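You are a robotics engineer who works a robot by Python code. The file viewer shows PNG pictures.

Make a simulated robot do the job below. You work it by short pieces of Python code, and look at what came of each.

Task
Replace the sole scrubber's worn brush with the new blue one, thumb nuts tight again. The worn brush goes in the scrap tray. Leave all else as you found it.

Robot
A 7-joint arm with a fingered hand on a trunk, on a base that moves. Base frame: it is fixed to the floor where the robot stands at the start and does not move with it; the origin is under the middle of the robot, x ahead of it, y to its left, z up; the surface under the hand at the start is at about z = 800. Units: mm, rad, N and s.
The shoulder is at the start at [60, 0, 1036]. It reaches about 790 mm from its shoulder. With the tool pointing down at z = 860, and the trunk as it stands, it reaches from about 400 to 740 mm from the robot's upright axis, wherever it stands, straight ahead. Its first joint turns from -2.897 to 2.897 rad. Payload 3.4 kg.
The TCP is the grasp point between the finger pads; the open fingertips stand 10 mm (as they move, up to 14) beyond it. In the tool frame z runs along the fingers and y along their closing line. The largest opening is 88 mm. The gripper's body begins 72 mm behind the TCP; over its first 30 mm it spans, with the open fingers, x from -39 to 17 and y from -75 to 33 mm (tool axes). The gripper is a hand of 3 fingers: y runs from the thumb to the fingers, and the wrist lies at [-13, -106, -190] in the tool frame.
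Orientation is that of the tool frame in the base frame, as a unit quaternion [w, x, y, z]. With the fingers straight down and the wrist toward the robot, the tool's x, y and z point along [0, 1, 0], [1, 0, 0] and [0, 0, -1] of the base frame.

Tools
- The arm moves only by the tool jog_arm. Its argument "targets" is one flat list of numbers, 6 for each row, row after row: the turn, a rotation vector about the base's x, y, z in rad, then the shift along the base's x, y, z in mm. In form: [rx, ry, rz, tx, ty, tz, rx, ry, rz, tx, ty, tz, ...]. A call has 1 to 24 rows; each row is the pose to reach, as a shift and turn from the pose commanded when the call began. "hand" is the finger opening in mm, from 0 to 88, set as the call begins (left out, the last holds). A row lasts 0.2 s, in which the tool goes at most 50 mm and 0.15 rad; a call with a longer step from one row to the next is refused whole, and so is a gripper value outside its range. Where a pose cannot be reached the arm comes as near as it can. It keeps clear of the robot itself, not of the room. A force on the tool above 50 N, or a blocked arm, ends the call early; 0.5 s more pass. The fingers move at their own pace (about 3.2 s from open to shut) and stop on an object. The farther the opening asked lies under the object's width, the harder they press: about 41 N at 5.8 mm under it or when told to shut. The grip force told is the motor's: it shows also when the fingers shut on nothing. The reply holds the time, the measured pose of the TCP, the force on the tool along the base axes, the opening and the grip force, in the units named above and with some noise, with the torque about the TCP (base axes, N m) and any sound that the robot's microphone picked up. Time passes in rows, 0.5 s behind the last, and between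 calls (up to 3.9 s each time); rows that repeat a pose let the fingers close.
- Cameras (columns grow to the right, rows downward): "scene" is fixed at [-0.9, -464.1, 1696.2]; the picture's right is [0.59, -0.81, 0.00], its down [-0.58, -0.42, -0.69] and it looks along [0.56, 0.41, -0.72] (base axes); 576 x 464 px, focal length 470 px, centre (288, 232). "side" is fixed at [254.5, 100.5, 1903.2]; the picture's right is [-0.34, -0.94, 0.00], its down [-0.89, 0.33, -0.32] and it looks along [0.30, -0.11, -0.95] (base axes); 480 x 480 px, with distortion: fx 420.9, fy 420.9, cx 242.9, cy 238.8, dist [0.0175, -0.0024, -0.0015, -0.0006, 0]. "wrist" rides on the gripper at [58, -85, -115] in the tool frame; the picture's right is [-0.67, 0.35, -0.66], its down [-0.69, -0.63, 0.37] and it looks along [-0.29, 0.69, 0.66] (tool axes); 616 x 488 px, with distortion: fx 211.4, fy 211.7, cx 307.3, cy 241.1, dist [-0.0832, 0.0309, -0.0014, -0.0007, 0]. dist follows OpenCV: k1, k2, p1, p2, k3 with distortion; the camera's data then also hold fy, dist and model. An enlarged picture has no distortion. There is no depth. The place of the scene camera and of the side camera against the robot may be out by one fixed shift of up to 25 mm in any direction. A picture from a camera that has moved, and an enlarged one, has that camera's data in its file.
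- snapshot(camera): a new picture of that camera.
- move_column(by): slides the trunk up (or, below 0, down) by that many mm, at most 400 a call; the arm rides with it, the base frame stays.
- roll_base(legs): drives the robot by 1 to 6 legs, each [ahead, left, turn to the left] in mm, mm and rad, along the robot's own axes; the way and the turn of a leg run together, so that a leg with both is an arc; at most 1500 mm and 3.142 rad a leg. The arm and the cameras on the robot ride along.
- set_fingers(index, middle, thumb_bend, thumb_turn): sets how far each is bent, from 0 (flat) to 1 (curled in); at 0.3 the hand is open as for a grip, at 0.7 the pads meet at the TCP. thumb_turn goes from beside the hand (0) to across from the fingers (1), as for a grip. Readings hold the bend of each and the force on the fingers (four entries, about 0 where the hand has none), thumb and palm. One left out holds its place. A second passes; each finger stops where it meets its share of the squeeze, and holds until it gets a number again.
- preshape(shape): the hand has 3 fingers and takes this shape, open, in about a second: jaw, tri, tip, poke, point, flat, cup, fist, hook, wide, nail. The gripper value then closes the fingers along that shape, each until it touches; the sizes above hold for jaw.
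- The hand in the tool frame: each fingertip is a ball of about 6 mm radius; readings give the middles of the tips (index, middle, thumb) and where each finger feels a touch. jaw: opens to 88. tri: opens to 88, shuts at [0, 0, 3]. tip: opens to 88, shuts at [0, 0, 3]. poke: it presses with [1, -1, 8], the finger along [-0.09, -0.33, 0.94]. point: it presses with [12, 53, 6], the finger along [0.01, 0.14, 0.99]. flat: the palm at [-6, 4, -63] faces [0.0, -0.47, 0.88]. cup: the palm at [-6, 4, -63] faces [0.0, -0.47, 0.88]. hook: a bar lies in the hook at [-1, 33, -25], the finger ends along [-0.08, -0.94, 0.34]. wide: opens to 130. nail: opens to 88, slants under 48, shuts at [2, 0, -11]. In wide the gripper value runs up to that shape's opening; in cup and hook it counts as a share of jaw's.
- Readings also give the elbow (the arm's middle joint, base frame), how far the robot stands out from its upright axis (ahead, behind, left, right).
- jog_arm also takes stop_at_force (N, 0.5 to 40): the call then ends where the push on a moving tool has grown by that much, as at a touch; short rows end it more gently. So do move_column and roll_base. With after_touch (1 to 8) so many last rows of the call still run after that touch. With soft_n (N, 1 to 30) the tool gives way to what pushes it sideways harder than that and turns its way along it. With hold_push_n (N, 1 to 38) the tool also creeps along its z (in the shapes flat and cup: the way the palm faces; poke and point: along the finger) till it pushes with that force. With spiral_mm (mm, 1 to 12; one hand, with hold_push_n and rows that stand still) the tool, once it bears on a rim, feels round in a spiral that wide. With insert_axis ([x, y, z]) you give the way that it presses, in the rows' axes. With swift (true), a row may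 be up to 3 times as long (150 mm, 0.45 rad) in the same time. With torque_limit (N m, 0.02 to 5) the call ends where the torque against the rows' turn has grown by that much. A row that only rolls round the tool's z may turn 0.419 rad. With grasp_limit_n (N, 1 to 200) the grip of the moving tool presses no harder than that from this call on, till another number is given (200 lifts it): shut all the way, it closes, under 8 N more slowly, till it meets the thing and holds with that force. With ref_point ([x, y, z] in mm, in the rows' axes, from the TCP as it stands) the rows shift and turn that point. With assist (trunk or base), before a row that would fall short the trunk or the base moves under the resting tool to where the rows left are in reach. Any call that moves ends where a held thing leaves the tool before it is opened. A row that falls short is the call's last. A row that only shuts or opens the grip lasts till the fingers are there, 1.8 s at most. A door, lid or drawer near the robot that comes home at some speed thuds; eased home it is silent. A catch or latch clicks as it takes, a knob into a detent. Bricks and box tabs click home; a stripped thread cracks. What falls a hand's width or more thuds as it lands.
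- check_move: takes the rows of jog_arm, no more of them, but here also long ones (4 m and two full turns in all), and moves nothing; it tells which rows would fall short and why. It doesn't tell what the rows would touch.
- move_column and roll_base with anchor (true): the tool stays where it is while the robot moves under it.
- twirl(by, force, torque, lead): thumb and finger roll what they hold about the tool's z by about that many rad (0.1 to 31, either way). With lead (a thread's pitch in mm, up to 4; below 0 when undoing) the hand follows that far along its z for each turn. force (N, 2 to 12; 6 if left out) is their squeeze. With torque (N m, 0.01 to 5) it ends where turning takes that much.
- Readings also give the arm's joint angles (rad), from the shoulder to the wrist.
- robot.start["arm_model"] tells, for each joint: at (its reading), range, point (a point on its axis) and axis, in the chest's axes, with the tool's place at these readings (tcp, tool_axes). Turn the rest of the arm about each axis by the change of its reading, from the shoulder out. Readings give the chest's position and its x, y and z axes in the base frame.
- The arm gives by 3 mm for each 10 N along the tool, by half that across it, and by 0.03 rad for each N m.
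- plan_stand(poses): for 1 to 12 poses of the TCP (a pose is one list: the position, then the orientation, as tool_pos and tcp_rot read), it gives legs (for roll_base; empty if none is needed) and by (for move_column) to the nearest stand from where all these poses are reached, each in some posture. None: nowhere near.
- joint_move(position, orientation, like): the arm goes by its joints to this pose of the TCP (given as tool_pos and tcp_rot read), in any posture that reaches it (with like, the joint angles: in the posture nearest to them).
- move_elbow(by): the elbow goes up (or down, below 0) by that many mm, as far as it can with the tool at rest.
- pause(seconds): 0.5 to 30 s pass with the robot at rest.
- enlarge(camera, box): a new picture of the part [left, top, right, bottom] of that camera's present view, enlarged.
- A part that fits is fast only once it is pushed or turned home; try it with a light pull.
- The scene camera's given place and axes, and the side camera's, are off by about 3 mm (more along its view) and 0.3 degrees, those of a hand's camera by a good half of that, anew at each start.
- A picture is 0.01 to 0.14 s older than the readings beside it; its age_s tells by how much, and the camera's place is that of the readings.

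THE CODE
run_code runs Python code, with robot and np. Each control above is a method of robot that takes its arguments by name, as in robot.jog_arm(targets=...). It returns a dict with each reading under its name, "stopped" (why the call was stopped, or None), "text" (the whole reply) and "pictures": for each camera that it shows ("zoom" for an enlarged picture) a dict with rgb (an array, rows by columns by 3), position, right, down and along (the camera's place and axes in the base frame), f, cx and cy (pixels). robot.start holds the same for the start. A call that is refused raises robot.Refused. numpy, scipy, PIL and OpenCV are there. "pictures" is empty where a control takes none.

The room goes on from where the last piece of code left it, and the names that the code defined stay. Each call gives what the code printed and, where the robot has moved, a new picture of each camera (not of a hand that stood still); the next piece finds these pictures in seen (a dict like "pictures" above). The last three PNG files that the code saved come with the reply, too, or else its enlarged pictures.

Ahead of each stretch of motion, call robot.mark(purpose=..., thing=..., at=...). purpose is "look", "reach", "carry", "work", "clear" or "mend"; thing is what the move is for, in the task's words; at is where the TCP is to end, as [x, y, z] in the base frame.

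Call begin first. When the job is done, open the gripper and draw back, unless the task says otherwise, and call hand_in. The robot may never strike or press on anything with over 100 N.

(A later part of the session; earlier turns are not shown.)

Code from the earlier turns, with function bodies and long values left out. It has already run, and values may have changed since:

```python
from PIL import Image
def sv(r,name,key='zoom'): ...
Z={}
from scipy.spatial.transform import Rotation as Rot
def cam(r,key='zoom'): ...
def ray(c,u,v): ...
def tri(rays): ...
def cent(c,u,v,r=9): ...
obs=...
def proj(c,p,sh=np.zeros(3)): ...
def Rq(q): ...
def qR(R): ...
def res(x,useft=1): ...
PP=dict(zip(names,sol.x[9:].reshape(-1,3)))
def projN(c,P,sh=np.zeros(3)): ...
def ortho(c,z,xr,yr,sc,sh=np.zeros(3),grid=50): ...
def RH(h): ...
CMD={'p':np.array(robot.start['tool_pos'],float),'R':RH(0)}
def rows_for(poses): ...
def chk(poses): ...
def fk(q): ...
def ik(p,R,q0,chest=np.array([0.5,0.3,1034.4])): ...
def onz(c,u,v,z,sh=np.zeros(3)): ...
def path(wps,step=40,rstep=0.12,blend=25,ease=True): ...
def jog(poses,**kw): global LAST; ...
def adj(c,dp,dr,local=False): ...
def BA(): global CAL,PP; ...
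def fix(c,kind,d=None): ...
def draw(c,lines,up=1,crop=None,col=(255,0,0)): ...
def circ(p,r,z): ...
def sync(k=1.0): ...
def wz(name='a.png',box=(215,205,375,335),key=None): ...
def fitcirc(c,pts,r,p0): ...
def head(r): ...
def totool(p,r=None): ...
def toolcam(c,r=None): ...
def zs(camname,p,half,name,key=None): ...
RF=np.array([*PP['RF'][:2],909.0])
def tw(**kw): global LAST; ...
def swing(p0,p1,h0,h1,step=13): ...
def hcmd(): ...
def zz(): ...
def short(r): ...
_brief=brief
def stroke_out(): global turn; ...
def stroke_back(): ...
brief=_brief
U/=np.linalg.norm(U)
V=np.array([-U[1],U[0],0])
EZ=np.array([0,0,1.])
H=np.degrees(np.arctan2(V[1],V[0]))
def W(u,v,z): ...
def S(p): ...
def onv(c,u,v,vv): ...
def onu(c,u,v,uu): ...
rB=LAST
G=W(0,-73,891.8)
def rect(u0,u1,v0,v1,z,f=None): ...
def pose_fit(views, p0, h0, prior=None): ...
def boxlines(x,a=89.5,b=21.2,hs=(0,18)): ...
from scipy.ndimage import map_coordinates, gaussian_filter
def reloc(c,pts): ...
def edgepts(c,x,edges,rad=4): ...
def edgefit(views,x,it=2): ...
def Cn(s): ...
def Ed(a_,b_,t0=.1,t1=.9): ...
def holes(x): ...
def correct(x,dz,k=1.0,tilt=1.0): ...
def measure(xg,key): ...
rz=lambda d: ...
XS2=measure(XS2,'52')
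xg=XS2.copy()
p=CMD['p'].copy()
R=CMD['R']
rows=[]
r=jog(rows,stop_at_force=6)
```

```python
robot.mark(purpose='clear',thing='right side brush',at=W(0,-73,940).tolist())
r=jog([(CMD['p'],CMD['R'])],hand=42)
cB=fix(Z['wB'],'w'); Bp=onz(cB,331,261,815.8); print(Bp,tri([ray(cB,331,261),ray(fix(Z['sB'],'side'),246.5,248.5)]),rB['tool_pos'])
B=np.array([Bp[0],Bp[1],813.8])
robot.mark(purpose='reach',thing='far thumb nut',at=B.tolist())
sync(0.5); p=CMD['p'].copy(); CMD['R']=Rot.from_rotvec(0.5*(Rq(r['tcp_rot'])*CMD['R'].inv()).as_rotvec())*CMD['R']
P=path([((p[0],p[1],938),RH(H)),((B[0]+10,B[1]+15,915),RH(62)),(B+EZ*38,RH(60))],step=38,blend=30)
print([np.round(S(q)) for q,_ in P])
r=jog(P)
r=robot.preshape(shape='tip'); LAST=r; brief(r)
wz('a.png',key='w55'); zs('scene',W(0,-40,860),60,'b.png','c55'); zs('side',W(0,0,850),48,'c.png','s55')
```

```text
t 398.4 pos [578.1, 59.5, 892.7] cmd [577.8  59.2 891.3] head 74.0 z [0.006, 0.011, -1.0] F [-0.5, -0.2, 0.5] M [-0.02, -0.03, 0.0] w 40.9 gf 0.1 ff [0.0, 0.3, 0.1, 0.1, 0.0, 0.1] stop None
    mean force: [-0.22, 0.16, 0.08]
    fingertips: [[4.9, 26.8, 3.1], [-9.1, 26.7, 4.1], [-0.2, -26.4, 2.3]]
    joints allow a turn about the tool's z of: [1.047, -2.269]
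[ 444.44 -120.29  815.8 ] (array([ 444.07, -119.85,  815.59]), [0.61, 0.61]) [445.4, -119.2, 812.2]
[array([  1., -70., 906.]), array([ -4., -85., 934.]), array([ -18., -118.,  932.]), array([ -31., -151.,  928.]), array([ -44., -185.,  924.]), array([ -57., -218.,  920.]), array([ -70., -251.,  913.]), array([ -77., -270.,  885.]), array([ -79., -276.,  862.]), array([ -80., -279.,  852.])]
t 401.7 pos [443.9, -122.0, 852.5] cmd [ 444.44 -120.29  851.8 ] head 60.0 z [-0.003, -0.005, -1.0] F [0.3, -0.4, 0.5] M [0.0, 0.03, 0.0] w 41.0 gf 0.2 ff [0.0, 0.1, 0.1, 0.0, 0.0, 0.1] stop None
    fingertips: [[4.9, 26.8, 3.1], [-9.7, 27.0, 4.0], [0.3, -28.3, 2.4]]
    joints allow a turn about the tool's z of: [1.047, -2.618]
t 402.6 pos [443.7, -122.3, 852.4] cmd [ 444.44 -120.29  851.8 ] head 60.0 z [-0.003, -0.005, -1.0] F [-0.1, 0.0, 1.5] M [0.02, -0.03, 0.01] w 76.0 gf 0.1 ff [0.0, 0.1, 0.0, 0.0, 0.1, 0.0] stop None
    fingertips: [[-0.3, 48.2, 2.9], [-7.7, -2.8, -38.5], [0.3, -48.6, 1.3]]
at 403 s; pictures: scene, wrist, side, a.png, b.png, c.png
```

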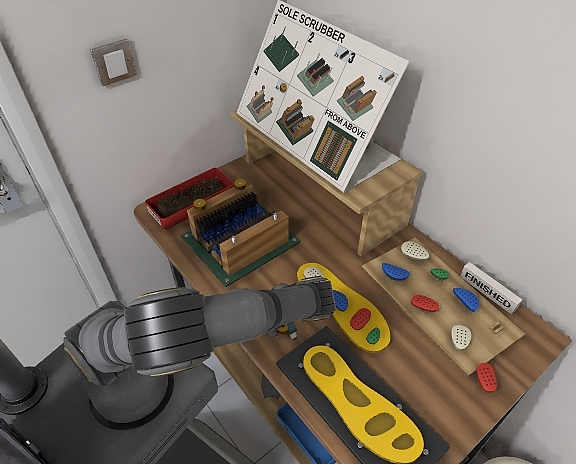

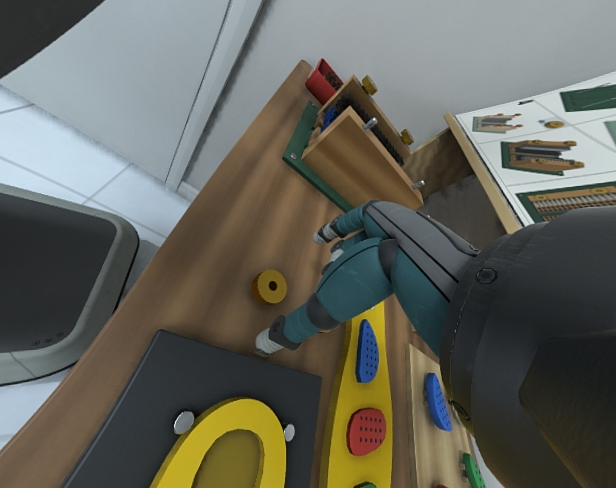

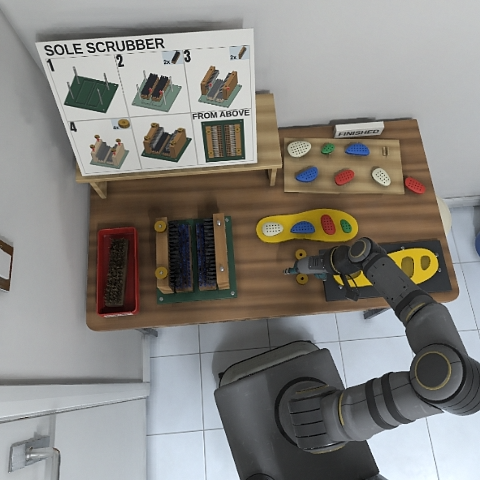

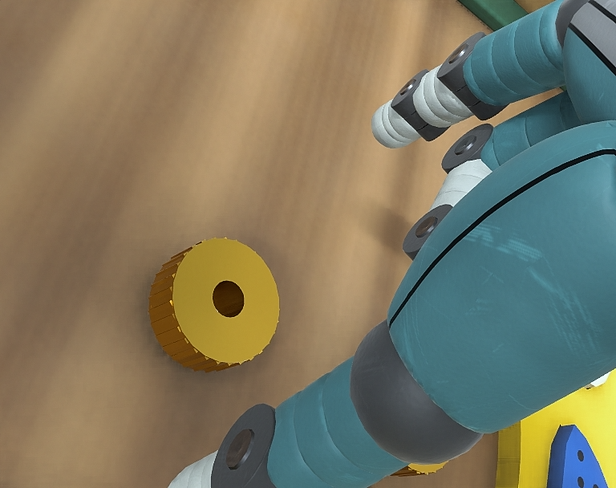

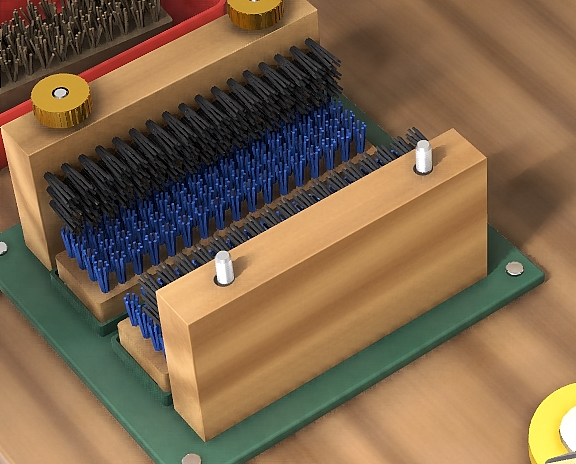

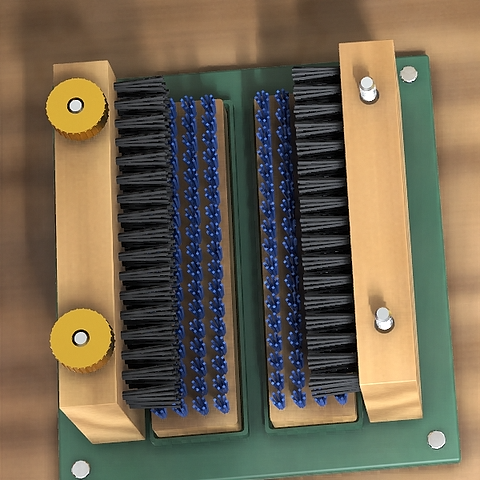

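```python
def holepx(r_,u,v,rad=26):
    im=np.asarray(cam(r_)['rgb']).astype(float); u,v=int(u),int(v)
    sub=im[v-rad:v+rad+1,u-rad:u+rad+1,1]; thr=(np.percentile(sub,15)+np.percentile(sub,80))/2
    from scipy.ndimage import label,binary_fill_holes
    lab,n=label(sub<thr); k=np.argmax(np.bincount(lab.ravel())[1:])+1; ys,xs=np.nonzero(binary_fill_holes(lab==k))
    return np.array([u-rad+xs.mean(),v-rad+ys.mean()])
uv=holepx(Z['w55'],228,299); Bp=onz(fix(Z['w55'],'w'),*uv,815.8); print(uv,Bp)
sync(0.8); B=np.array([Bp[0],Bp[1],813.8])
r=jog([(B+EZ*d,RH(60)) for d in (35,29,22,15,9,4,1.2,0)],hand=40)
wz('a.png',key='w56'); uv=holepx(Z['w56'],331,268); print(uv); zs('side',B,40,'c.png')
```

```text
[228.   298.48] [ 445.26 -119.69  815.8 ]
t 404.9 pos [446.0, -118.9, 815.4] cmd [ 445.26 -119.69  813.8 ] head 60.0 z [-0.003, -0.003, -1.0] F [-0.9, -1.5, 0.2] M [0.01, 0.0, -0.01] w 38.7 gf 0.0 ff [0.1, 0.0, 0.0, 0.1, 0.1, 0.0] stop None
    fingertips: [[-0.1, 26.3, 4.0], [-7.7, -2.8, -39.8], [0.0, -25.9, 2.4]]
    joints allow a turn about the tool's z of: [1.047, -2.618]
[326.29 274.01]
at 405 s; pictures: scene, wrist, side, a.png, c.png
```

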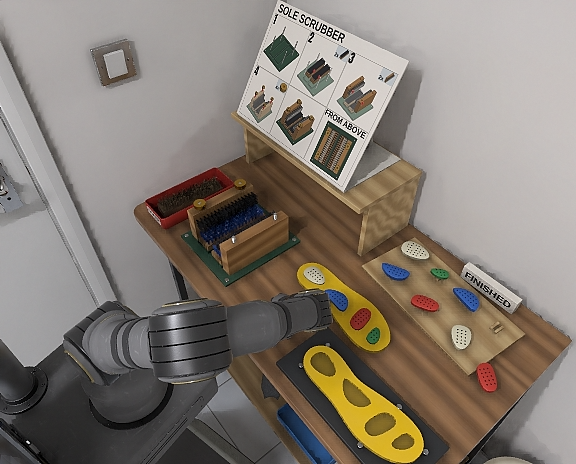

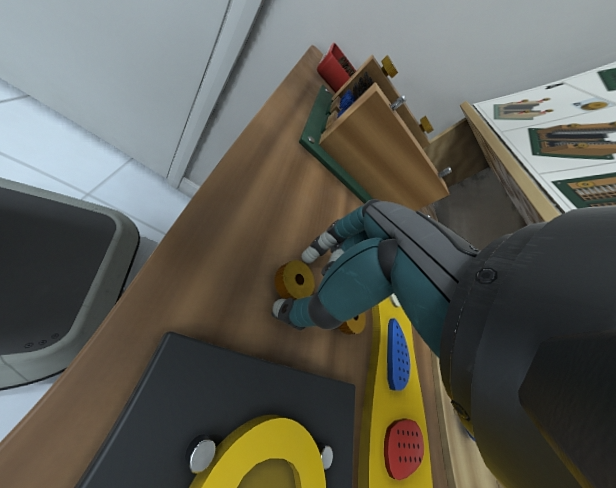

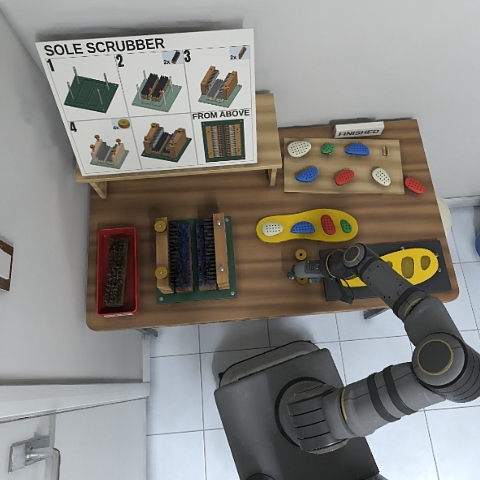

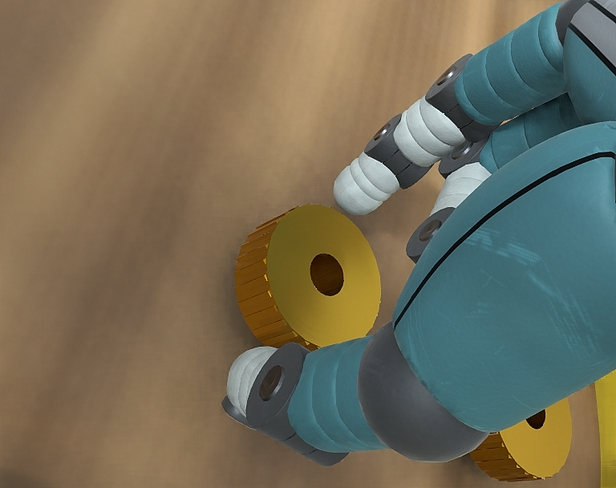

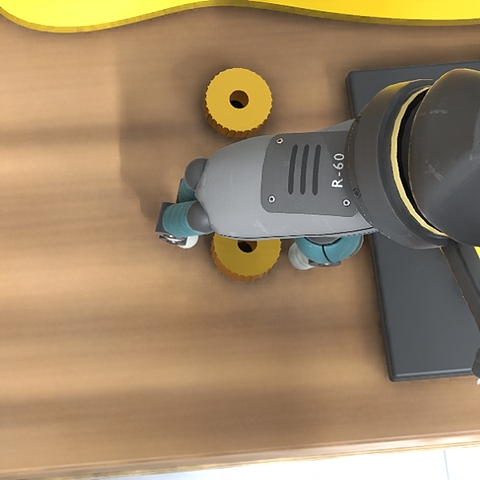

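```python
p=CMD['p']+RH(60).apply([-0.5,-0.4,1.5])
r=jog([(p,RH(60))]*6,hand=0,grasp_limit_n=8)
if r['gripper_force']<6: r=jog([(p,RH(60))]*2)
wz('b.png',key='w57'); print(holepx(Z['w57'],331,268))
if r['gripper_force']>6:
    robot.mark(purpose='carry',thing='far thumb nut',at=(RF+EZ*4.4).tolist())
    sync(0.8); p=CMD['p'].copy(); g=np.array([RF[0]+0.8,RF[1]+0.8,932])
    P=path([((p[0],p[1],900),RH(62)),((560,-40,948),RH(80)),((g[0],g[1],948),RH(90)),(g,RH(90))],step=36,blend=40)
    print([np.round(S(q)) for q,_ in P])
    r=jog([(p+EZ*4,RH(60))]+P+[P[-1]]); print(r['joint angles'])
    wz('a.png',key='w58'); zs('side',RF+EZ*15,40,'c.png','s58')
```

```text
t 406.6 pos [445.4, -119.2, 813.7] cmd [ 445.5  -120.29  812.3 ] head 60.0 z [-0.003, -0.005, -1.0] F [0.0, -0.8, -0.6] M [-0.02, 0.0, -0.02] w 25.0 gf 8.1 ff [6.7, 0.0, 0.1, 0.0, 7.0, 0.0] stop None
    mean force: [0.1, 0.05, 0.15]
    fingertips: [[-0.3, 17.8, 3.3], [-7.1, -3.1, -45.1], [0.0, -18.2, 1.7]]
    touch: [[-0.3, 13.8, 2.4], -, [0.3, -13.5, 2.8]]
    joints allow a turn about the tool's z of: [1.047, -2.618]
[332.63 261.44]
[array([ -79., -278.,  827.]), array([ -79., -278.,  860.]), array([ -74., -271.,  892.]), array([ -57., -251.,  912.]), array([ -37., -227.,  923.]), array([ -17., -203.,  934.]), array([   3., -178.,  943.]), array([  20., -150.,  947.]), array([  36., -120.,  948.]), array([ 51., -91., 947.]), array([ 60., -72., 942.]), array([ 60., -72., 932.])]
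t 410.4 pos [634.6, 42.0, 930.6] cmd [634.35  42.4  932.  ] head 90.2 z [0.0, -0.006, -1.0] F [1.2, -0.1, -0.5] M [-0.02, 0.0, -0.01] w 23.3 gf 7.7 ff [7.1, 0.1, 0.1, 0.0, 7.1, 0.0] stop None
    fingertips: [[0.5, 17.5, 2.8], [-7.0, -1.5, -49.5], [0.0, -18.2, 1.7]]
    touch: [[-0.2, 15.0, 3.3], -, [0.2, -13.6, 1.7]]
    joints allow a turn about the tool's z of: [3.84, -0.698]
[0.667, 0.988, 1.0, 1.192, -0.145, 1.244, -1.496]
at 410 s; pictures: scene, wrist, side, b.png, a.png, c.png
```

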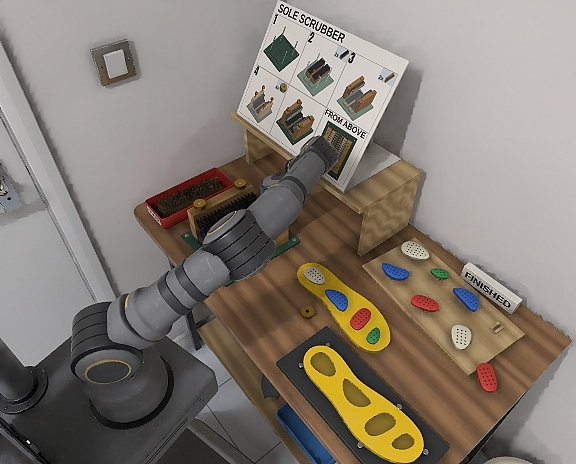

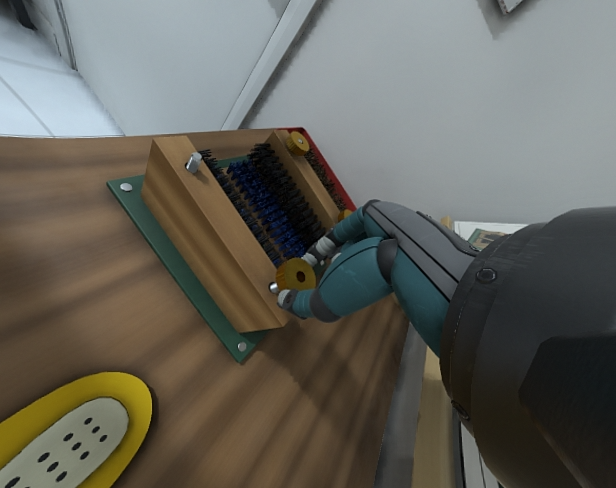

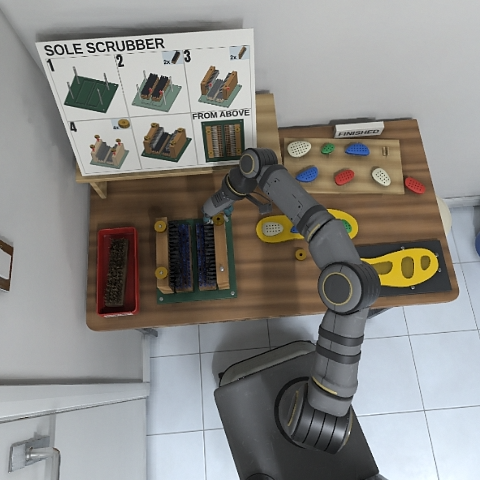

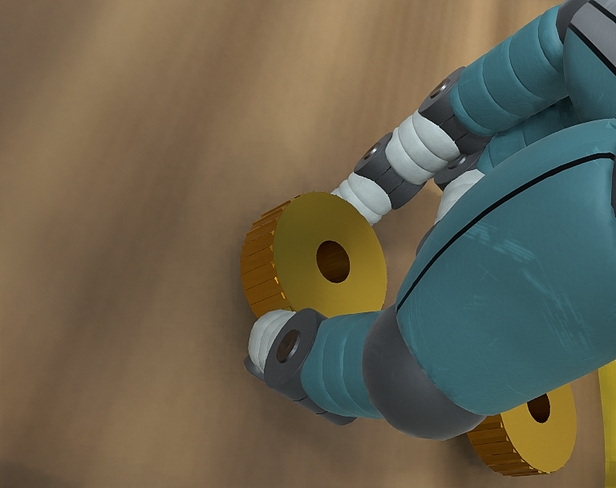

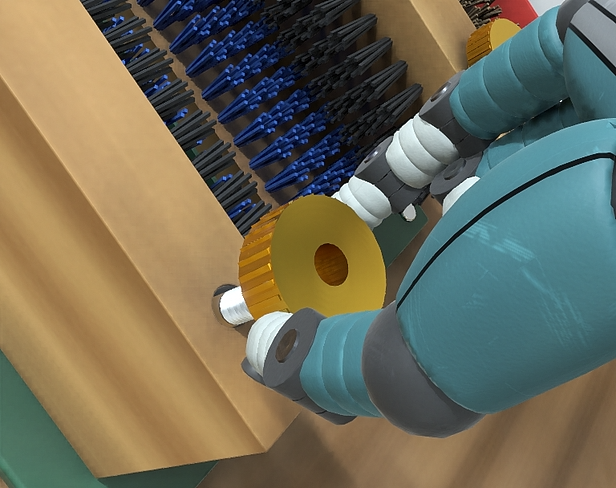

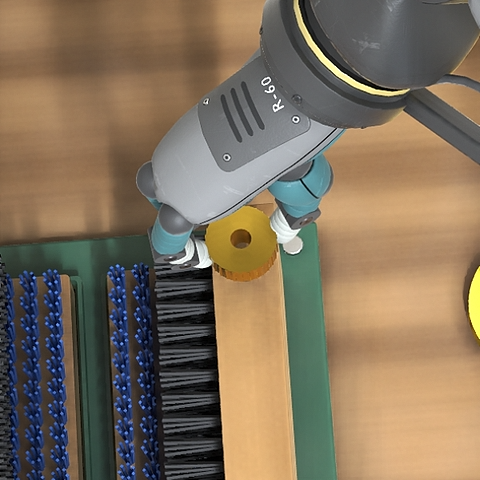

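```python
def nutpos(key,stud):
    cs=fix(Z['s'+key],'side'); zt=LAST['tool_pos'][2]+2.0
    g=proj(cs,[LAST['tool_pos'][0],LAST['tool_pos'][1],zt]); us=holepx(Z['s'+key],*np.round(g),rad=16); uw=holepx(Z['w'+key],331,266)
    cw=fix(Z['w'+key],'w'); p,e=tri([ray(cs,*us),ray(cw,*uw)])
    a_,b_=onz(cs,*us,zt)-PP[stud],onz(cw,*uw,zt)-PP[stud]
    print(us,uw,'tri',p-PP[stud],e,'side',a_,'wrist',b_)
    L=[circ(PP[stud],15,zt),circ(PP[stud],4.3,zt),circ(PP[stud],15,zt-10),circ(PP[stud],4,895.3)]
    i1=draw(cs,L[:3],5,(PP[stud]+EZ*(zt-911.5),54)); i2=draw(cw,L,2,(PP[stud]+EZ*(zt-911.5)/2,135))
    Image.fromarray(np.hstack([i1,i2])).save('b.png')
    return p-PP[stud],a_,b_
nutpos('58','RF')
print('side bias',onz(fix(Z['p5'],'side'),*obs['p5']['RF'],PP['RF'][2])-PP['RF'],onz(fix(Z['p5'],'side'),*obs['p5']['RN'],PP['RN'][2])-PP['RN'])
```

```text
[240.36 238.49] [330.68 264.03] tri [-1.4  -0.13 21.42] [0.17, 0.17] side [-1.14 -0.17 21.21] wrist [-1.48 -0.   21.21]
side bias [0.13 0.14 0.  ] [0.03 0.11 0.  ]
at 410 s; pictures: b.png
```

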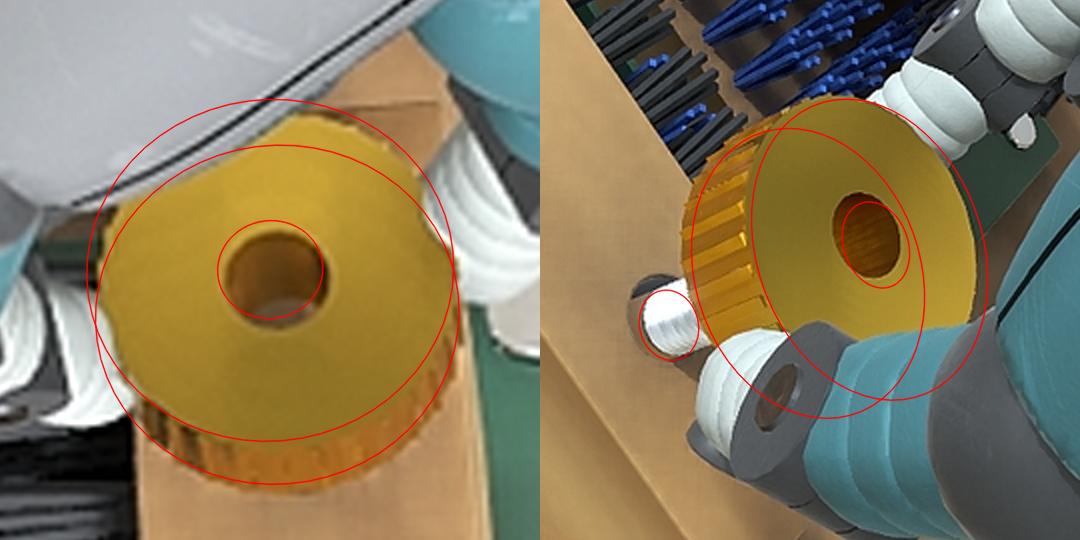

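```python
r=jog([(CMD['p']+[1.25,0.3,-3],RH(90))]*2)
wz('a.png',key='w59'); zs('side',RF+EZ*15,40,'c.png','s59'); t_,a_,b_=nutpos('59','RF')
d=(t_+a_)/2-[0.1,0.1,0]; d[2]=0
if np.linalg.norm(d)<1.3:
    p=CMD['p']-0.7*d; z0=r['tool_pos'][2]
    r=jog([(p-EZ*k,RH(90)) for k in np.r_[0.3,np.arange(1.3,z0-911.5,1.3)]],stop_at_force=3)
    wz('a.png',key='w60'); zs('side',RF+EZ*15,40,'c.png','s60')
```

```text
t 411.0 pos [635.1, 42.5, 927.0] cmd [635.6  42.7 929. ] head 90.2 z [-0.002, -0.006, -1.0] F [0.5, -0.1, -0.6] M [0.04, 0.03, -0.03] w 23.2 gf 8.5 ff [7.5, 0.0, 0.0, 0.0, 7.5, 0.0] stop None
    fingertips: [[0.5, 17.5, 2.8], [-7.0, -1.5, -49.5], [0.0, -18.2, 1.7]]
    touch: [[0.6, 13.7, 2.9], -, [-0.5, -14.4, 1.9]]
    joints allow a turn about the tool's z of: [3.84, -0.698]
[239.03 237.6 ] [332.07 264.32] tri [ 0.28  0.06 19.78] [0.28, 0.28] side [ 0.82 -0.05 17.61] wrist [ 1.7   1.78 17.61]
t 413.7 pos [635.3, 42.4, 914.0] cmd [635.28  42.77 914.7 ] head 90.2 z [0.0, -0.004, -1.0] F [-0.5, 1.3, 0.3] M [-0.02, -0.02, 0.01] w 23.6 gf 7.8 ff [7.9, 0.0, 0.0, 0.0, 7.4, 0.0] stop None
    fingertips: [[0.5, 17.5, 2.8], [-7.0, -1.5, -49.5], [0.0, -18.2, 1.7]]
    touch: [[-0.7, 14.3, 2.7], -, [0.5, -13.6, 1.9]]
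    joints allow a turn about the tool's z of: [3.84, -0.698]
at 414 s; pictures: scene, wrist, side, b.png, a.png, c.png
```

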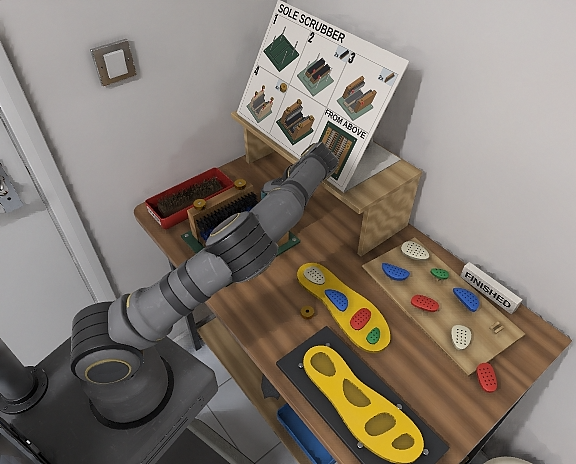

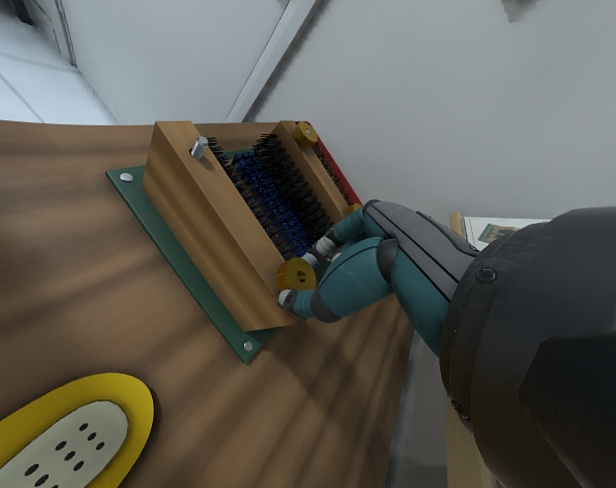

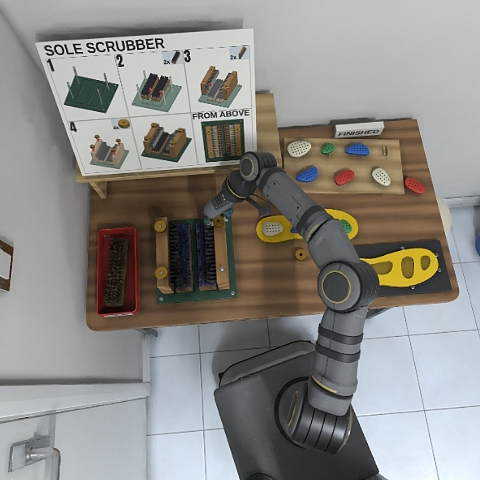

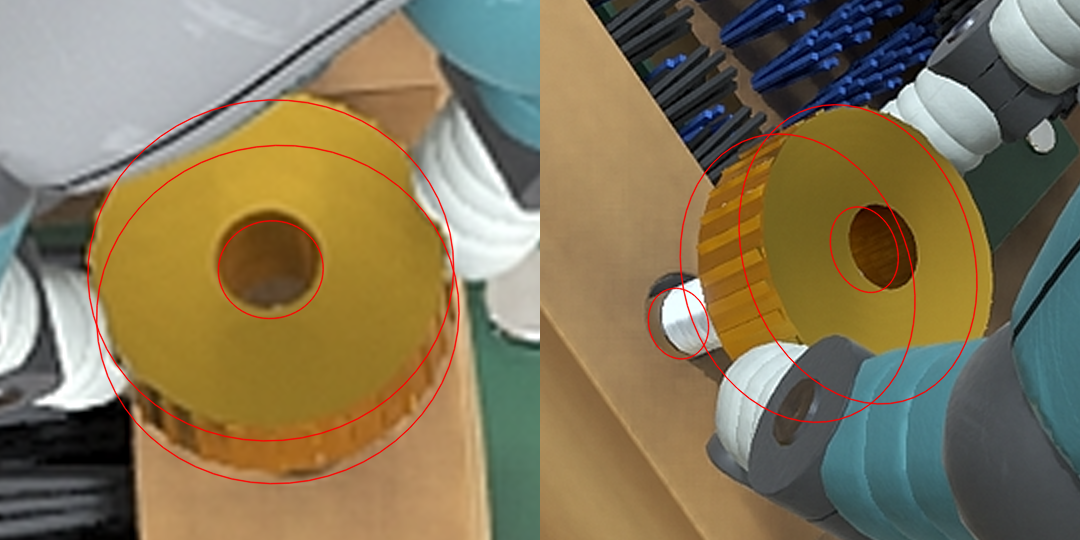

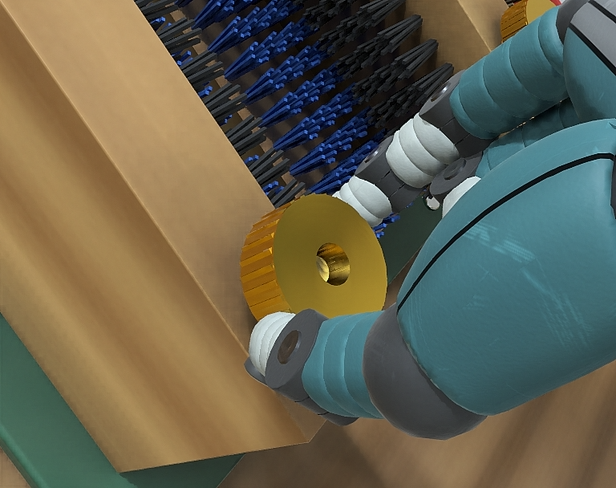

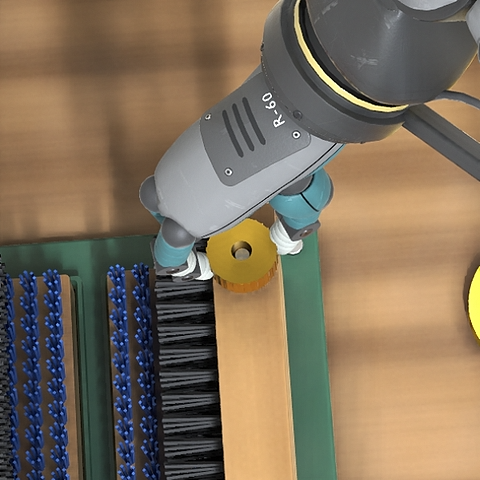

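```python
robot.mark(purpose='work',thing='far thumb nut',at=RF.tolist())
def nutrise(stud,name='c.png',guess=4.0):
    r_=zs('scene',PP[stud],48,name); c=fix(r_,'scene'); im=gaussian_filter(np.asarray(c['rgb']).astype(float),(0.7,0.7,0))
    toc=np.arctan2(*(np.array(c['position'])-PP[stud])[1::-1]); ang=toc+np.linspace(-0.7,0.7,25); best=[]
    zz_=np.arange(-1.5,7,0.1)
    for dz in zz_:
        sc=0
        for off in (0,-10):
            v=[]
            for e in (0.5,-0.5):
                uv=projN(c,np.c_[PP[stud][0]+15*np.cos(ang),PP[stud][1]+15*np.sin(ang),np.full(25,PP[stud][2]+dz+off+e)])
                v.append(np.array([map_coordinates(im[...,k],[uv[:,1],uv[:,0]],order=1).mean() for k in range(3)]))
            sc+=np.linalg.norm(v[0]-v[1])
        best.append(sc)
    dz=zz_[int(np.argmax(best))]; zt=PP[stud][2]+dz
    Image.fromarray(draw(c,[circ(PP[stud],15,zt),circ(PP[stud],15,zt-10)],4,(PP[stud],70))).save(name)
    return round(dz,2)
rise=4.4
def tgt(stud,h,push=0.0):
    base={'RF':np.array([634.0,41.3]),'RN':np.array([518.5,72.8])}[stud]+np.array([1.2,1.5])*(h+45)/140
    return np.r_[base,909.6+rise-push]
brief=short
rise-=135/360*1.25
r=jog(swing(CMD['p'],tgt('RF',-45,0.8),90,-45))
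print('rise',nutrise('RF','a.png'))
r=jog([(CMD['p'],CMD['R'])]+swing(CMD['p'],tgt('RF',95),-45,95),hand=38); wz('b.png')
r=jog([(CMD['p'],CMD['R'])]*2,hand=0,grasp_limit_n=8)
rise-=140/360*1.25
r=jog(swing(CMD['p'],tgt('RF',-45,0.5),95,-45))
print('rise',nutrise('RF','c.png'),rise)
brief=_brief
```

```text
416.5 [632.9, 40.9, 913.9] h -45 F [1.1, 1.7, 0.6] M [0.0, 0.0, 0.02] gf 8.3 tips [0.5, 17.5, 2.8] [0.0, -18.2, 1.7] elb [273.0, 88.0, 1251.7] None None
rise 4.7
   420.5 [634.9, 42.9, 913.2] h 95 F [0.3, -0.1, 0.3] M [0.01, 0.02, 0.01] gf 0.1 tips [0.5, 25.1, 3.0] [0.2, -25.8, 2.7] elb [355.1, -113.1, 1151.3] None None
   422.1 [635.0, 42.9, 913.5] h 95 F [-0.3, 0.4, 1.2] M [0.0, 0.02, 0.02] gf 8.0 tips [0.1, 18.7, 2.4] [-0.5, -18.0, 2.7] elb [355.1, -113.1, 1151.3] None None
   425.0 [634.5, 42.6, 912.7] h -45 F [1.6, 1.9, 0.3] M [0.01, -0.02, 0.05] gf 7.7 tips [0.1, 17.0, 3.2] [1.3, -17.8, 1.9] elb [274.4, 88.9, 1248.1] None None
rise 4.8 3.445138888888889
at 425 s; pictures: scene, wrist, side, a.png, b.png, c.png
```

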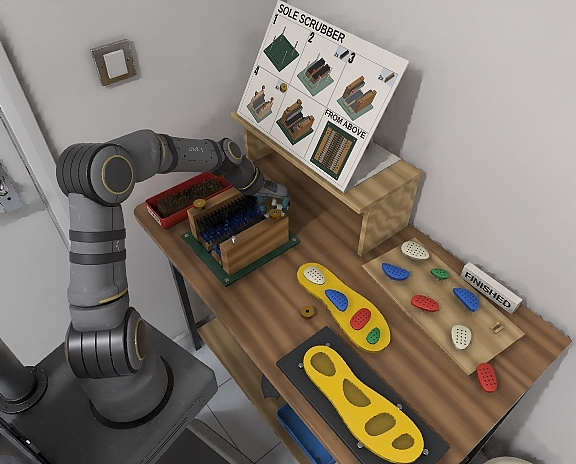

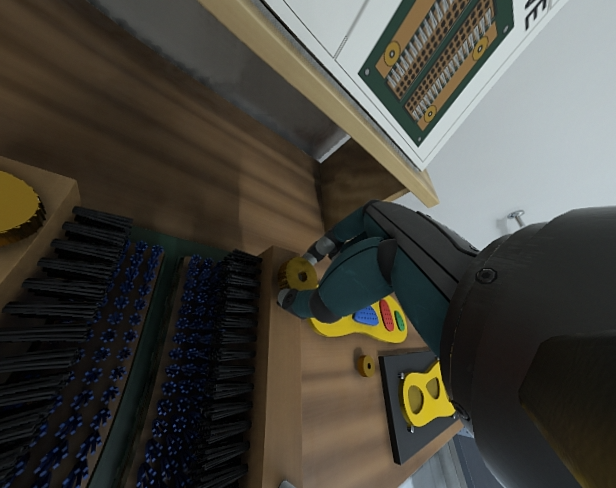

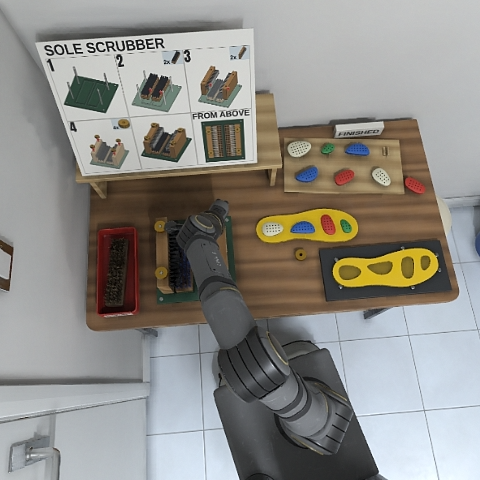

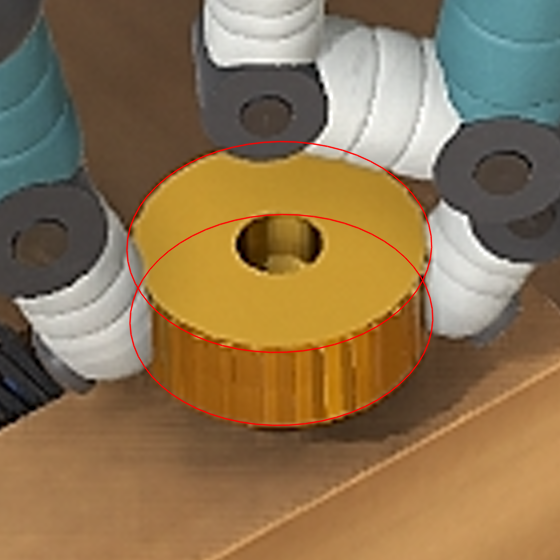

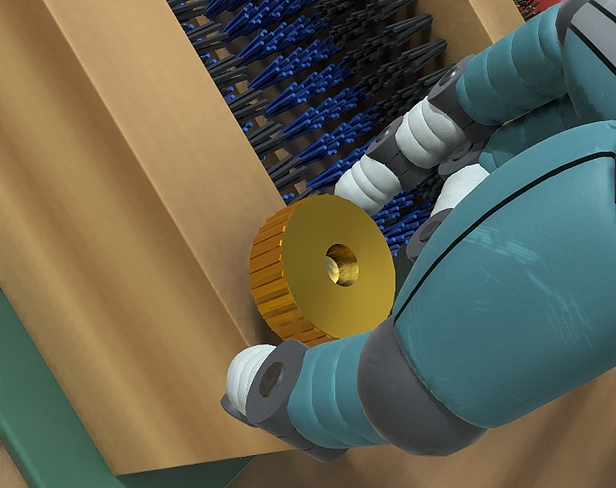

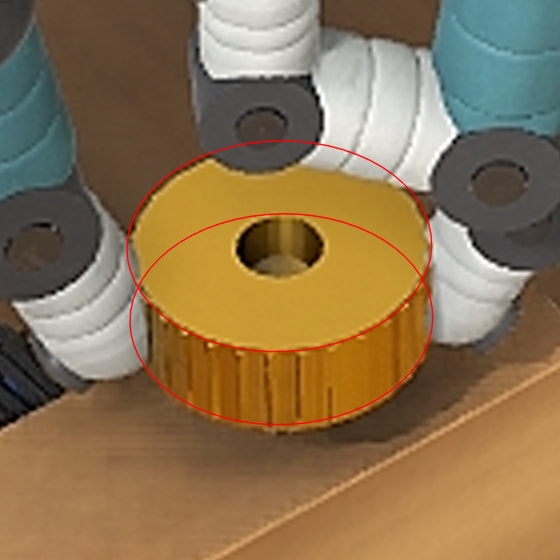

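```python
def rise_of(r_,stud):
    c=fix(r_,'scene'); im=gaussian_filter(np.asarray(c['rgb']).astype(float)[...,1],0.6)
    toc=np.arctan2(*(np.array(c['position'])-PP[stud])[1::-1]); ang=toc+np.pi+np.linspace(-1.5,1.5,31); best=[]
    side=np.array([-np.sin(toc),np.cos(toc)])
    for dz in np.arange(-1.5,7,0.05):
        for ds in np.arange(-0.8,0.81,0.2):
            v=[]
            for rr in (4.9,3.8):
                uv=projN(c,np.c_[PP[stud][0]+ds*side[0]+rr*np.cos(ang),PP[stud][1]+ds*side[1]+rr*np.sin(ang),np.full(31,PP[stud][2]+dz)])
                v.append(map_coordinates(im,[uv[:,1],uv[:,0]],order=1).mean())
            best.append((v[0]-v[1],round(dz,2),round(ds,1)))
    return max(best)[1:]
zs('scene',PP['RF'],48,'c.png','c61')
for k in ('c11','c12','c13','c14','c16','c61'): print(k,rise_of(Z[k],'RF'))
print('RN',rise_of(Z['rn'],'RN'),rise_of(Z['c2'],'RN'))
wz('a.png',key='w61')
```

```text
c11 (np.float64(0.4), np.float64(-0.0))
c12 (np.float64(0.35), np.float64(-0.0))
c13 (np.float64(0.55), np.float64(-0.0))
c14 (np.float64(0.8), np.float64(-0.0))
c16 (np.float64(4.6), np.float64(-0.0))
c61 (np.float64(4.4), np.float64(-0.0))
RN (np.float64(0.15), np.float64(-0.0)) (np.float64(0.15), np.float64(-0.0))
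at 425 s; pictures: c.png, a.png
```

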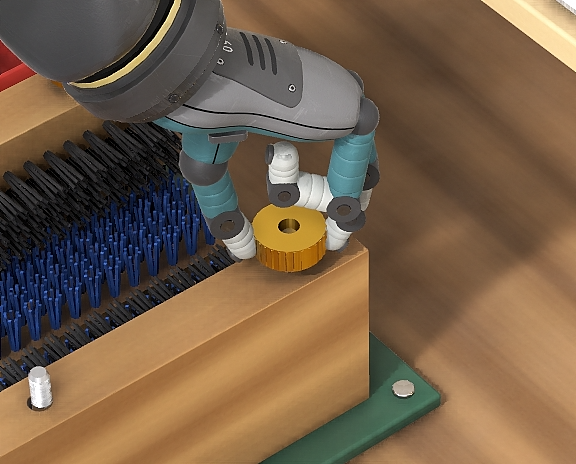

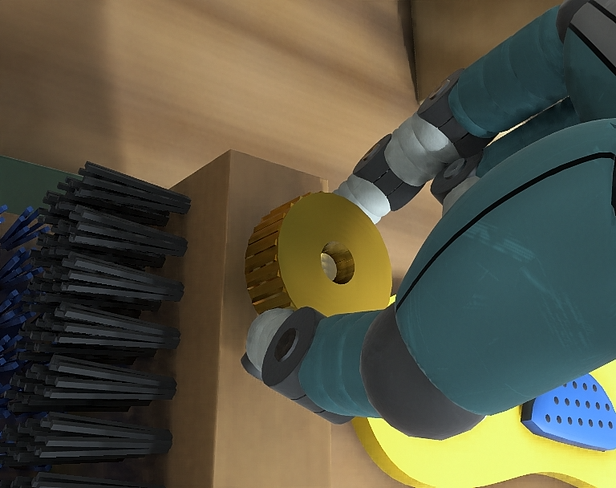

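```python
REF={'RF':0.37,'RN':0.15}
def getrise(stud): return float(rise_of(zs('scene',PP[stud],48,'c.png'),stud)[0])-REF[stud]
def regrip(stud,h0=-45,h1=95,f=8):
    r=jog([(CMD['p'],CMD['R'])]+swing(CMD['p'],tgt(stud,h1),h0,h1),hand=38)
    r=jog([(CMD['p'],CMD['R'])]*2,hand=0,grasp_limit_n=f); return r
rise=4.03; brief=short
for i in range(8):
    if rise<0.62: break
    r=regrip('RF')
    if r['stopped'] or np.linalg.norm(r['force'])>7: break
    rise-=0.486
    r=jog(swing(CMD['p'],tgt('RF',-45,0.2),95,-45))
    m=getrise('RF'); print('rise',m,'expected',round(rise,2))
    if r['stopped'] or np.linalg.norm(r['force'])>7 or abs(m-rise)>0.35: rise=m; break
    rise=m
brief=_brief; wz('a.png')
```

```text
428.9 [634.5, 41.9, 913.1] h 95 F [-0.3, 0.7, 0.2] M [-0.01, 0.01, 0.02] gf 0.2 tips [0.2, 24.9, 3.4] [0.4, -25.5, 1.8] elb [353.3, -119.1, 1150.1] None None
   430.5 [635.3, 42.4, 912.2] h 95 F [0.1, 0.4, 0.0] M [-0.01, 0.01, 0.01] gf 8.2 tips [0.3, 17.5, 3.2] [0.4, -18.4, 1.7] elb [352.2, -115.8, 1149.1] None None
   433.4 [633.1, 42.0, 911.6] h -45 F [-0.6, 2.9, -0.1] M [0.02, 0.03, 0.03] gf 8.1 tips [-0.6, 16.0, 3.3] [-1.0, -20.0, 2.2] elb [273.3, 86.7, 1247.5] None None
rise 3.53 expected 3.54
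   437.3 [635.5, 41.5, 911.9] h 95 F [-0.6, -0.8, 0.9] M [0.0, 0.03, 0.03] gf 0.1 tips [0.3, 24.5, 3.7] [0.0, -25.1, 2.6] elb [352.3, -114.5, 1151.0] None None
   439.0 [635.4, 41.7, 911.7] h 95 F [-0.5, -0.8, -0.1] M [-0.02, -0.01, 0.0] gf 8.6 tips [0.0, 17.1, 3.0] [0.0, -17.9, 1.8] elb [352.3, -114.5, 1151.0] None None
   442.5 [633.2, 42.3, 911.1] h -45 F [-0.8, 0.7, 1.0] M [0.04, 0.02, -0.02] gf 7.6 tips [0.0, 17.1, 3.0] [0.8, -18.0, 1.3] elb [271.3, 90.2, 1247.7] None None
rise 3.08 expected 3.04
   447.1 [636.3, 42.3, 911.4] h 95 F [-0.5, 0.1, 0.1] M [0.0, 0.02, 0.01] gf 0.2 tips [-0.4, 24.6, 3.5] [0.7, -25.5, 3.2] elb [354.0, -116.4, 1152.1] None None
   448.7 [636.5, 41.9, 911.2] h 95 F [0.3, -0.6, -0.5] M [0.0, 0.01, 0.0] gf 8.7 tips [-0.1, 17.8, 3.6] [0.0, -17.7, 1.3] elb [354.0, -116.4, 1152.1] None None
   451.6 [633.5, 41.2, 909.6] h -45 F [-1.1, 0.5, 1.0] M [-0.01, 0.0, 0.02] gf 7.5 tips [-0.1, 17.8, 3.6] [0.0, -17.7, 1.3] elb [275.1, 91.3, 1247.3] None None
rise 2.58 expected 2.59
   455.8 [635.4, 42.5, 910.9] h 95 F [0.2, 1.2, 0.2] M [-0.01, 0.0, 0.02] gf 0.1 tips [0.9, 25.2, 2.6] [-0.4, -26.1, 2.1] elb [353.3, -110.6, 1158.9] None None
   457.4 [635.2, 42.7, 910.7] h 95 F [0.1, 1.1, -0.4] M [0.02, -0.01, 0.0] gf 7.8 tips [-0.4, 17.2, 2.5] [0.4, -18.9, 2.1] elb [353.3, -110.6, 1158.9] None None
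   460.8 [634.0, 41.6, 911.8] h -45 F [-1.0, 2.2, 0.3] M [0.04, 0.05, 0.02] gf 7.3 tips [-0.4, 17.2, 2.5] [1.1, -18.4, 3.9] elb [273.5, 93.3, 1247.3] None None
rise 2.13 expected 2.09
   464.8 [635.2, 41.1, 909.8] h 95 F [0.0, -1.0, -0.4] M [-0.01, 0.01, -0.03] gf 0.1 tips [0.5, 23.6, 3.4] [0.0, -26.2, 2.3] elb [356.2, -114.0, 1153.2] None None
   467.5 [636.3, 41.9, 910.9] h 95 F [0.9, 0.0, 0.6] M [0.02, 0.02, 0.0] gf 7.6 tips [-0.7, 18.4, 3.9] [0.2, -18.0, 3.0] elb [355.3, -112.3, 1154.9] None None
   470.5 [633.0, 41.8, 910.4] h -45 F [0.0, -0.3, -0.3] M [0.0, 0.0, 0.04] gf 8.4 tips [-0.3, 16.5, 2.5] [1.1, -18.9, 2.4] elb [273.6, 95.5, 1247.7] None None
rise 1.63 expected 1.64
   474.4 [633.7, 42.2, 911.4] h 95 F [0.3, -0.8, 0.3] M [0.04, -0.02, 0.01] gf 0.0 tips [0.0, 24.8, 3.0] [-0.1, -25.7, 3.4] elb [353.7, -111.0, 1156.5] None None
   476.0 [633.5, 42.3, 911.0] h 95 F [-0.8, -1.3, 0.5] M [-0.03, 0.0, -0.02] gf 8.2 tips [0.2, 17.7, 2.7] [-0.1, -17.7, 2.5] elb [353.7, -111.0, 1156.5] None None
   478.9 [632.8, 41.9, 909.1] h -45 F [1.0, 2.0, 0.5] M [0.02, 0.04, 0.02] gf 7.9 tips [0.2, 17.7, 2.7] [1.0, -18.0, 3.6] elb [273.6, 100.7, 1241.1] None None
rise 1.1800000000000002 expected 1.14
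   482.8 [633.6, 43.6, 910.4] h 95 F [-0.6, -0.2, -1.2] M [0.02, 0.0, 0.02] gf 0.1 tips [0.3, 25.1, 2.8] [-0.4, -26.1, 3.5] elb [352.6, -111.3, 1155.5] None None
   484.4 [633.6, 43.9, 910.1] h 95 F [-0.8, -0.7, -0.1] M [0.01, 0.01, -0.01] gf 7.9 tips [0.2, 17.1, 2.1] [-0.1, -19.3, 2.8] elb [352.6, -111.3, 1155.5] None None
   487.3 [634.0, 41.6, 910.6] h -45 F [-0.5, -0.5, -0.1] M [-0.01, 0.0, 0.02] gf 8.0 tips [1.1, 17.2, 2.7] [-0.1, -19.3, 2.8] elb [273.3, 96.5, 1246.0] None None
rise 0.7799999999999999 expected 0.69
   491.2 [634.7, 41.2, 909.0] h 95 F [-1.2, -0.1, 0.2] M [-0.03, -0.02, -0.02] gf 0.0 tips [0.2, 25.7, 3.6] [-0.2, -26.1, 2.0] elb [350.8, -112.3, 1156.6] None None
   492.8 [634.3, 43.0, 909.9] h 95 F [-0.6, 1.7, 0.0] M [-0.02, -0.01, -0.03] gf 8.1 tips [0.1, 17.0, 3.6] [0.3, -19.7, 2.3] elb [355.4, -111.6, 1159.3] None None
   495.7 [635.1, 42.3, 907.5] h -45 F [2.1, 2.0, 0.2] M [0.01, -0.03, 0.01] gf 8.1 tips [1.4, 17.3, 4.2] [-0.9, -18.7, 3.1] elb [272.8, 104.1, 1241.4] None None
rise 0.28 expected 0.29
at 496 s; pictures: scene, wrist, side, c.png, a.png
```

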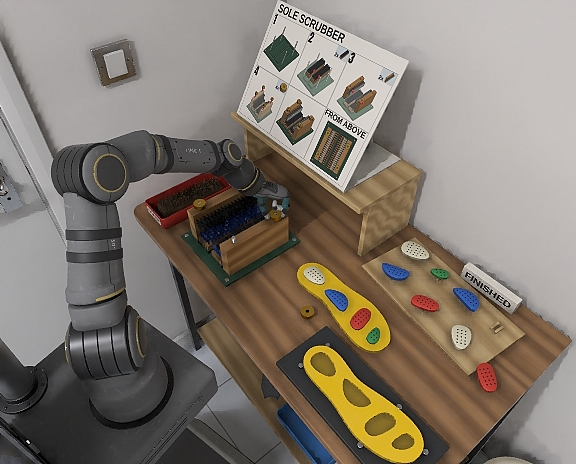

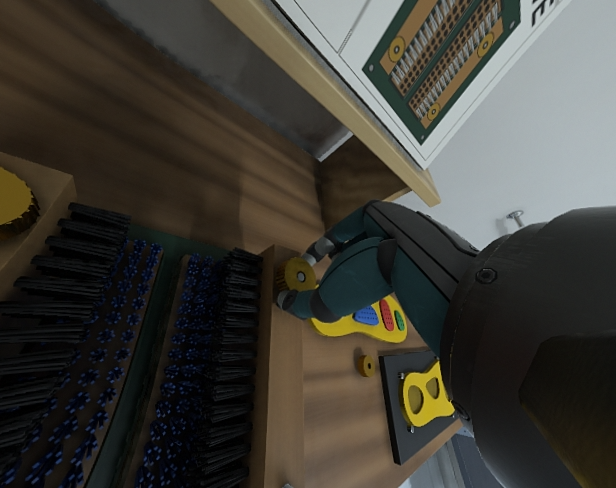

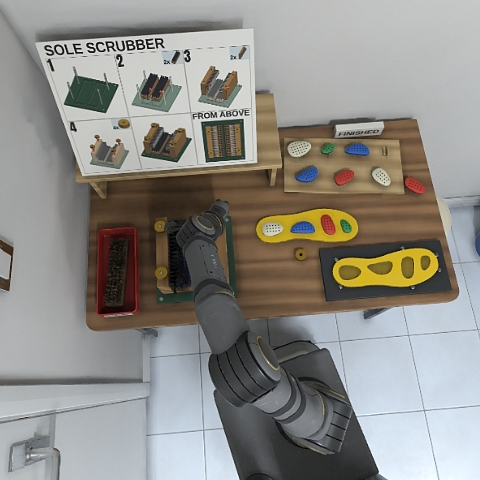

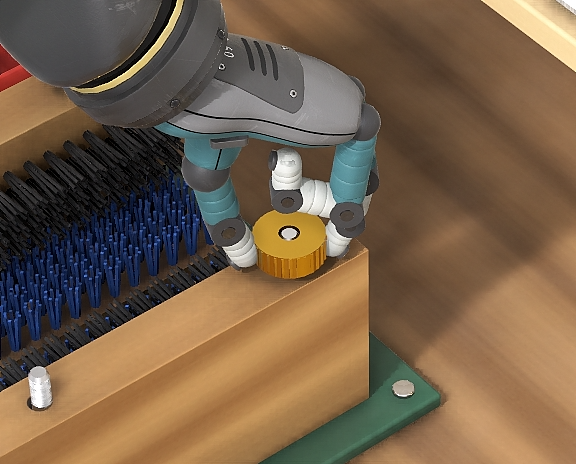

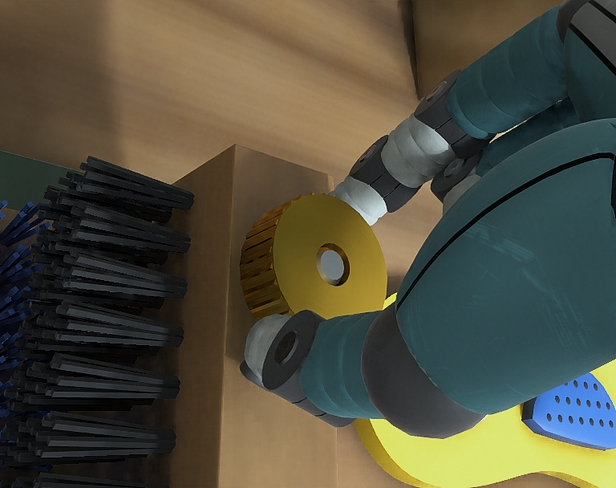

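```python
r=regrip('RF',f=10)
rise=0
p0=CMD['p'].copy(); p1=tgt('RF',-45)
hs=[90,80,68,56,46,38]+list(np.arange(32,-46,-5.0))
r=jog([(p0+(p1-p0)*(95-h)/140,RH(h)) for h in hs],torque_limit=0.15)
print(getrise('RF')); wz('a.png')
```

```text
t 499.7 pos [634.2, 42.8, 908.2] cmd [635.2   42.8  909.88] head 95.2 z [0.0, -0.004, -1.0] F [0.3, -1.3, 0.3] M [0.01, 0.01, 0.0] w 36.4 gf 0.0 ff [0.0, 0.0, 0.0, 0.1, 0.1, 0.0] stop None
    fingertips: [[0.0, 25.0, 4.6], [-6.2, -3.0, -39.8], [-0.8, -25.9, 3.0]]
    joints allow a turn about the tool's z of: [4.014, -0.698]
t 501.3 pos [636.0, 43.4, 908.4] cmd [635.2   42.8  909.88] head 95.2 z [0.002, -0.002, -1.0] F [0.4, 0.3, 0.1] M [0.0, 0.0, -0.06] w 22.4 gf 9.6 ff [10.0, 0.0, 0.0, 0.1, 8.7, 0.0] stop None
    mean force: [0.25, 0.79, 0.24]
    fingertips: [[0.0, 16.2, 3.2], [-7.1, -3.4, -45.3], [0.0, -20.4, 1.9]]
    touch: [[-0.4, 13.5, 3.0], -, [-1.7, -15.9, 2.3]]
    joints allow a turn about the tool's z of: [4.014, -0.698]
t 506.9 pos [635.5, 42.2, 908.7] cmd [634.02  41.32 909.6 ] head -42.5 z [0.0, 0.0, -1.0] F [4.1, -0.6, 0.4] M [0.01, -0.02, 0.15] w 19.6 gf 9.9 ff [10.4, 0.0, 0.0, 0.0, 7.6, 0.1] stop None
    fingertips: [[0.1, 15.5, 3.5], [-7.2, -1.8, -49.4], [-1.0, -19.1, 1.9]]
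    touch: [[-0.8, 12.3, 4.1], -, [-0.9, -15.2, 1.6]]
    joints allow a turn about the tool's z of: [1.571, -2.967]
-0.07
at 507 s; pictures: scene, wrist, side, c.png, a.png
```

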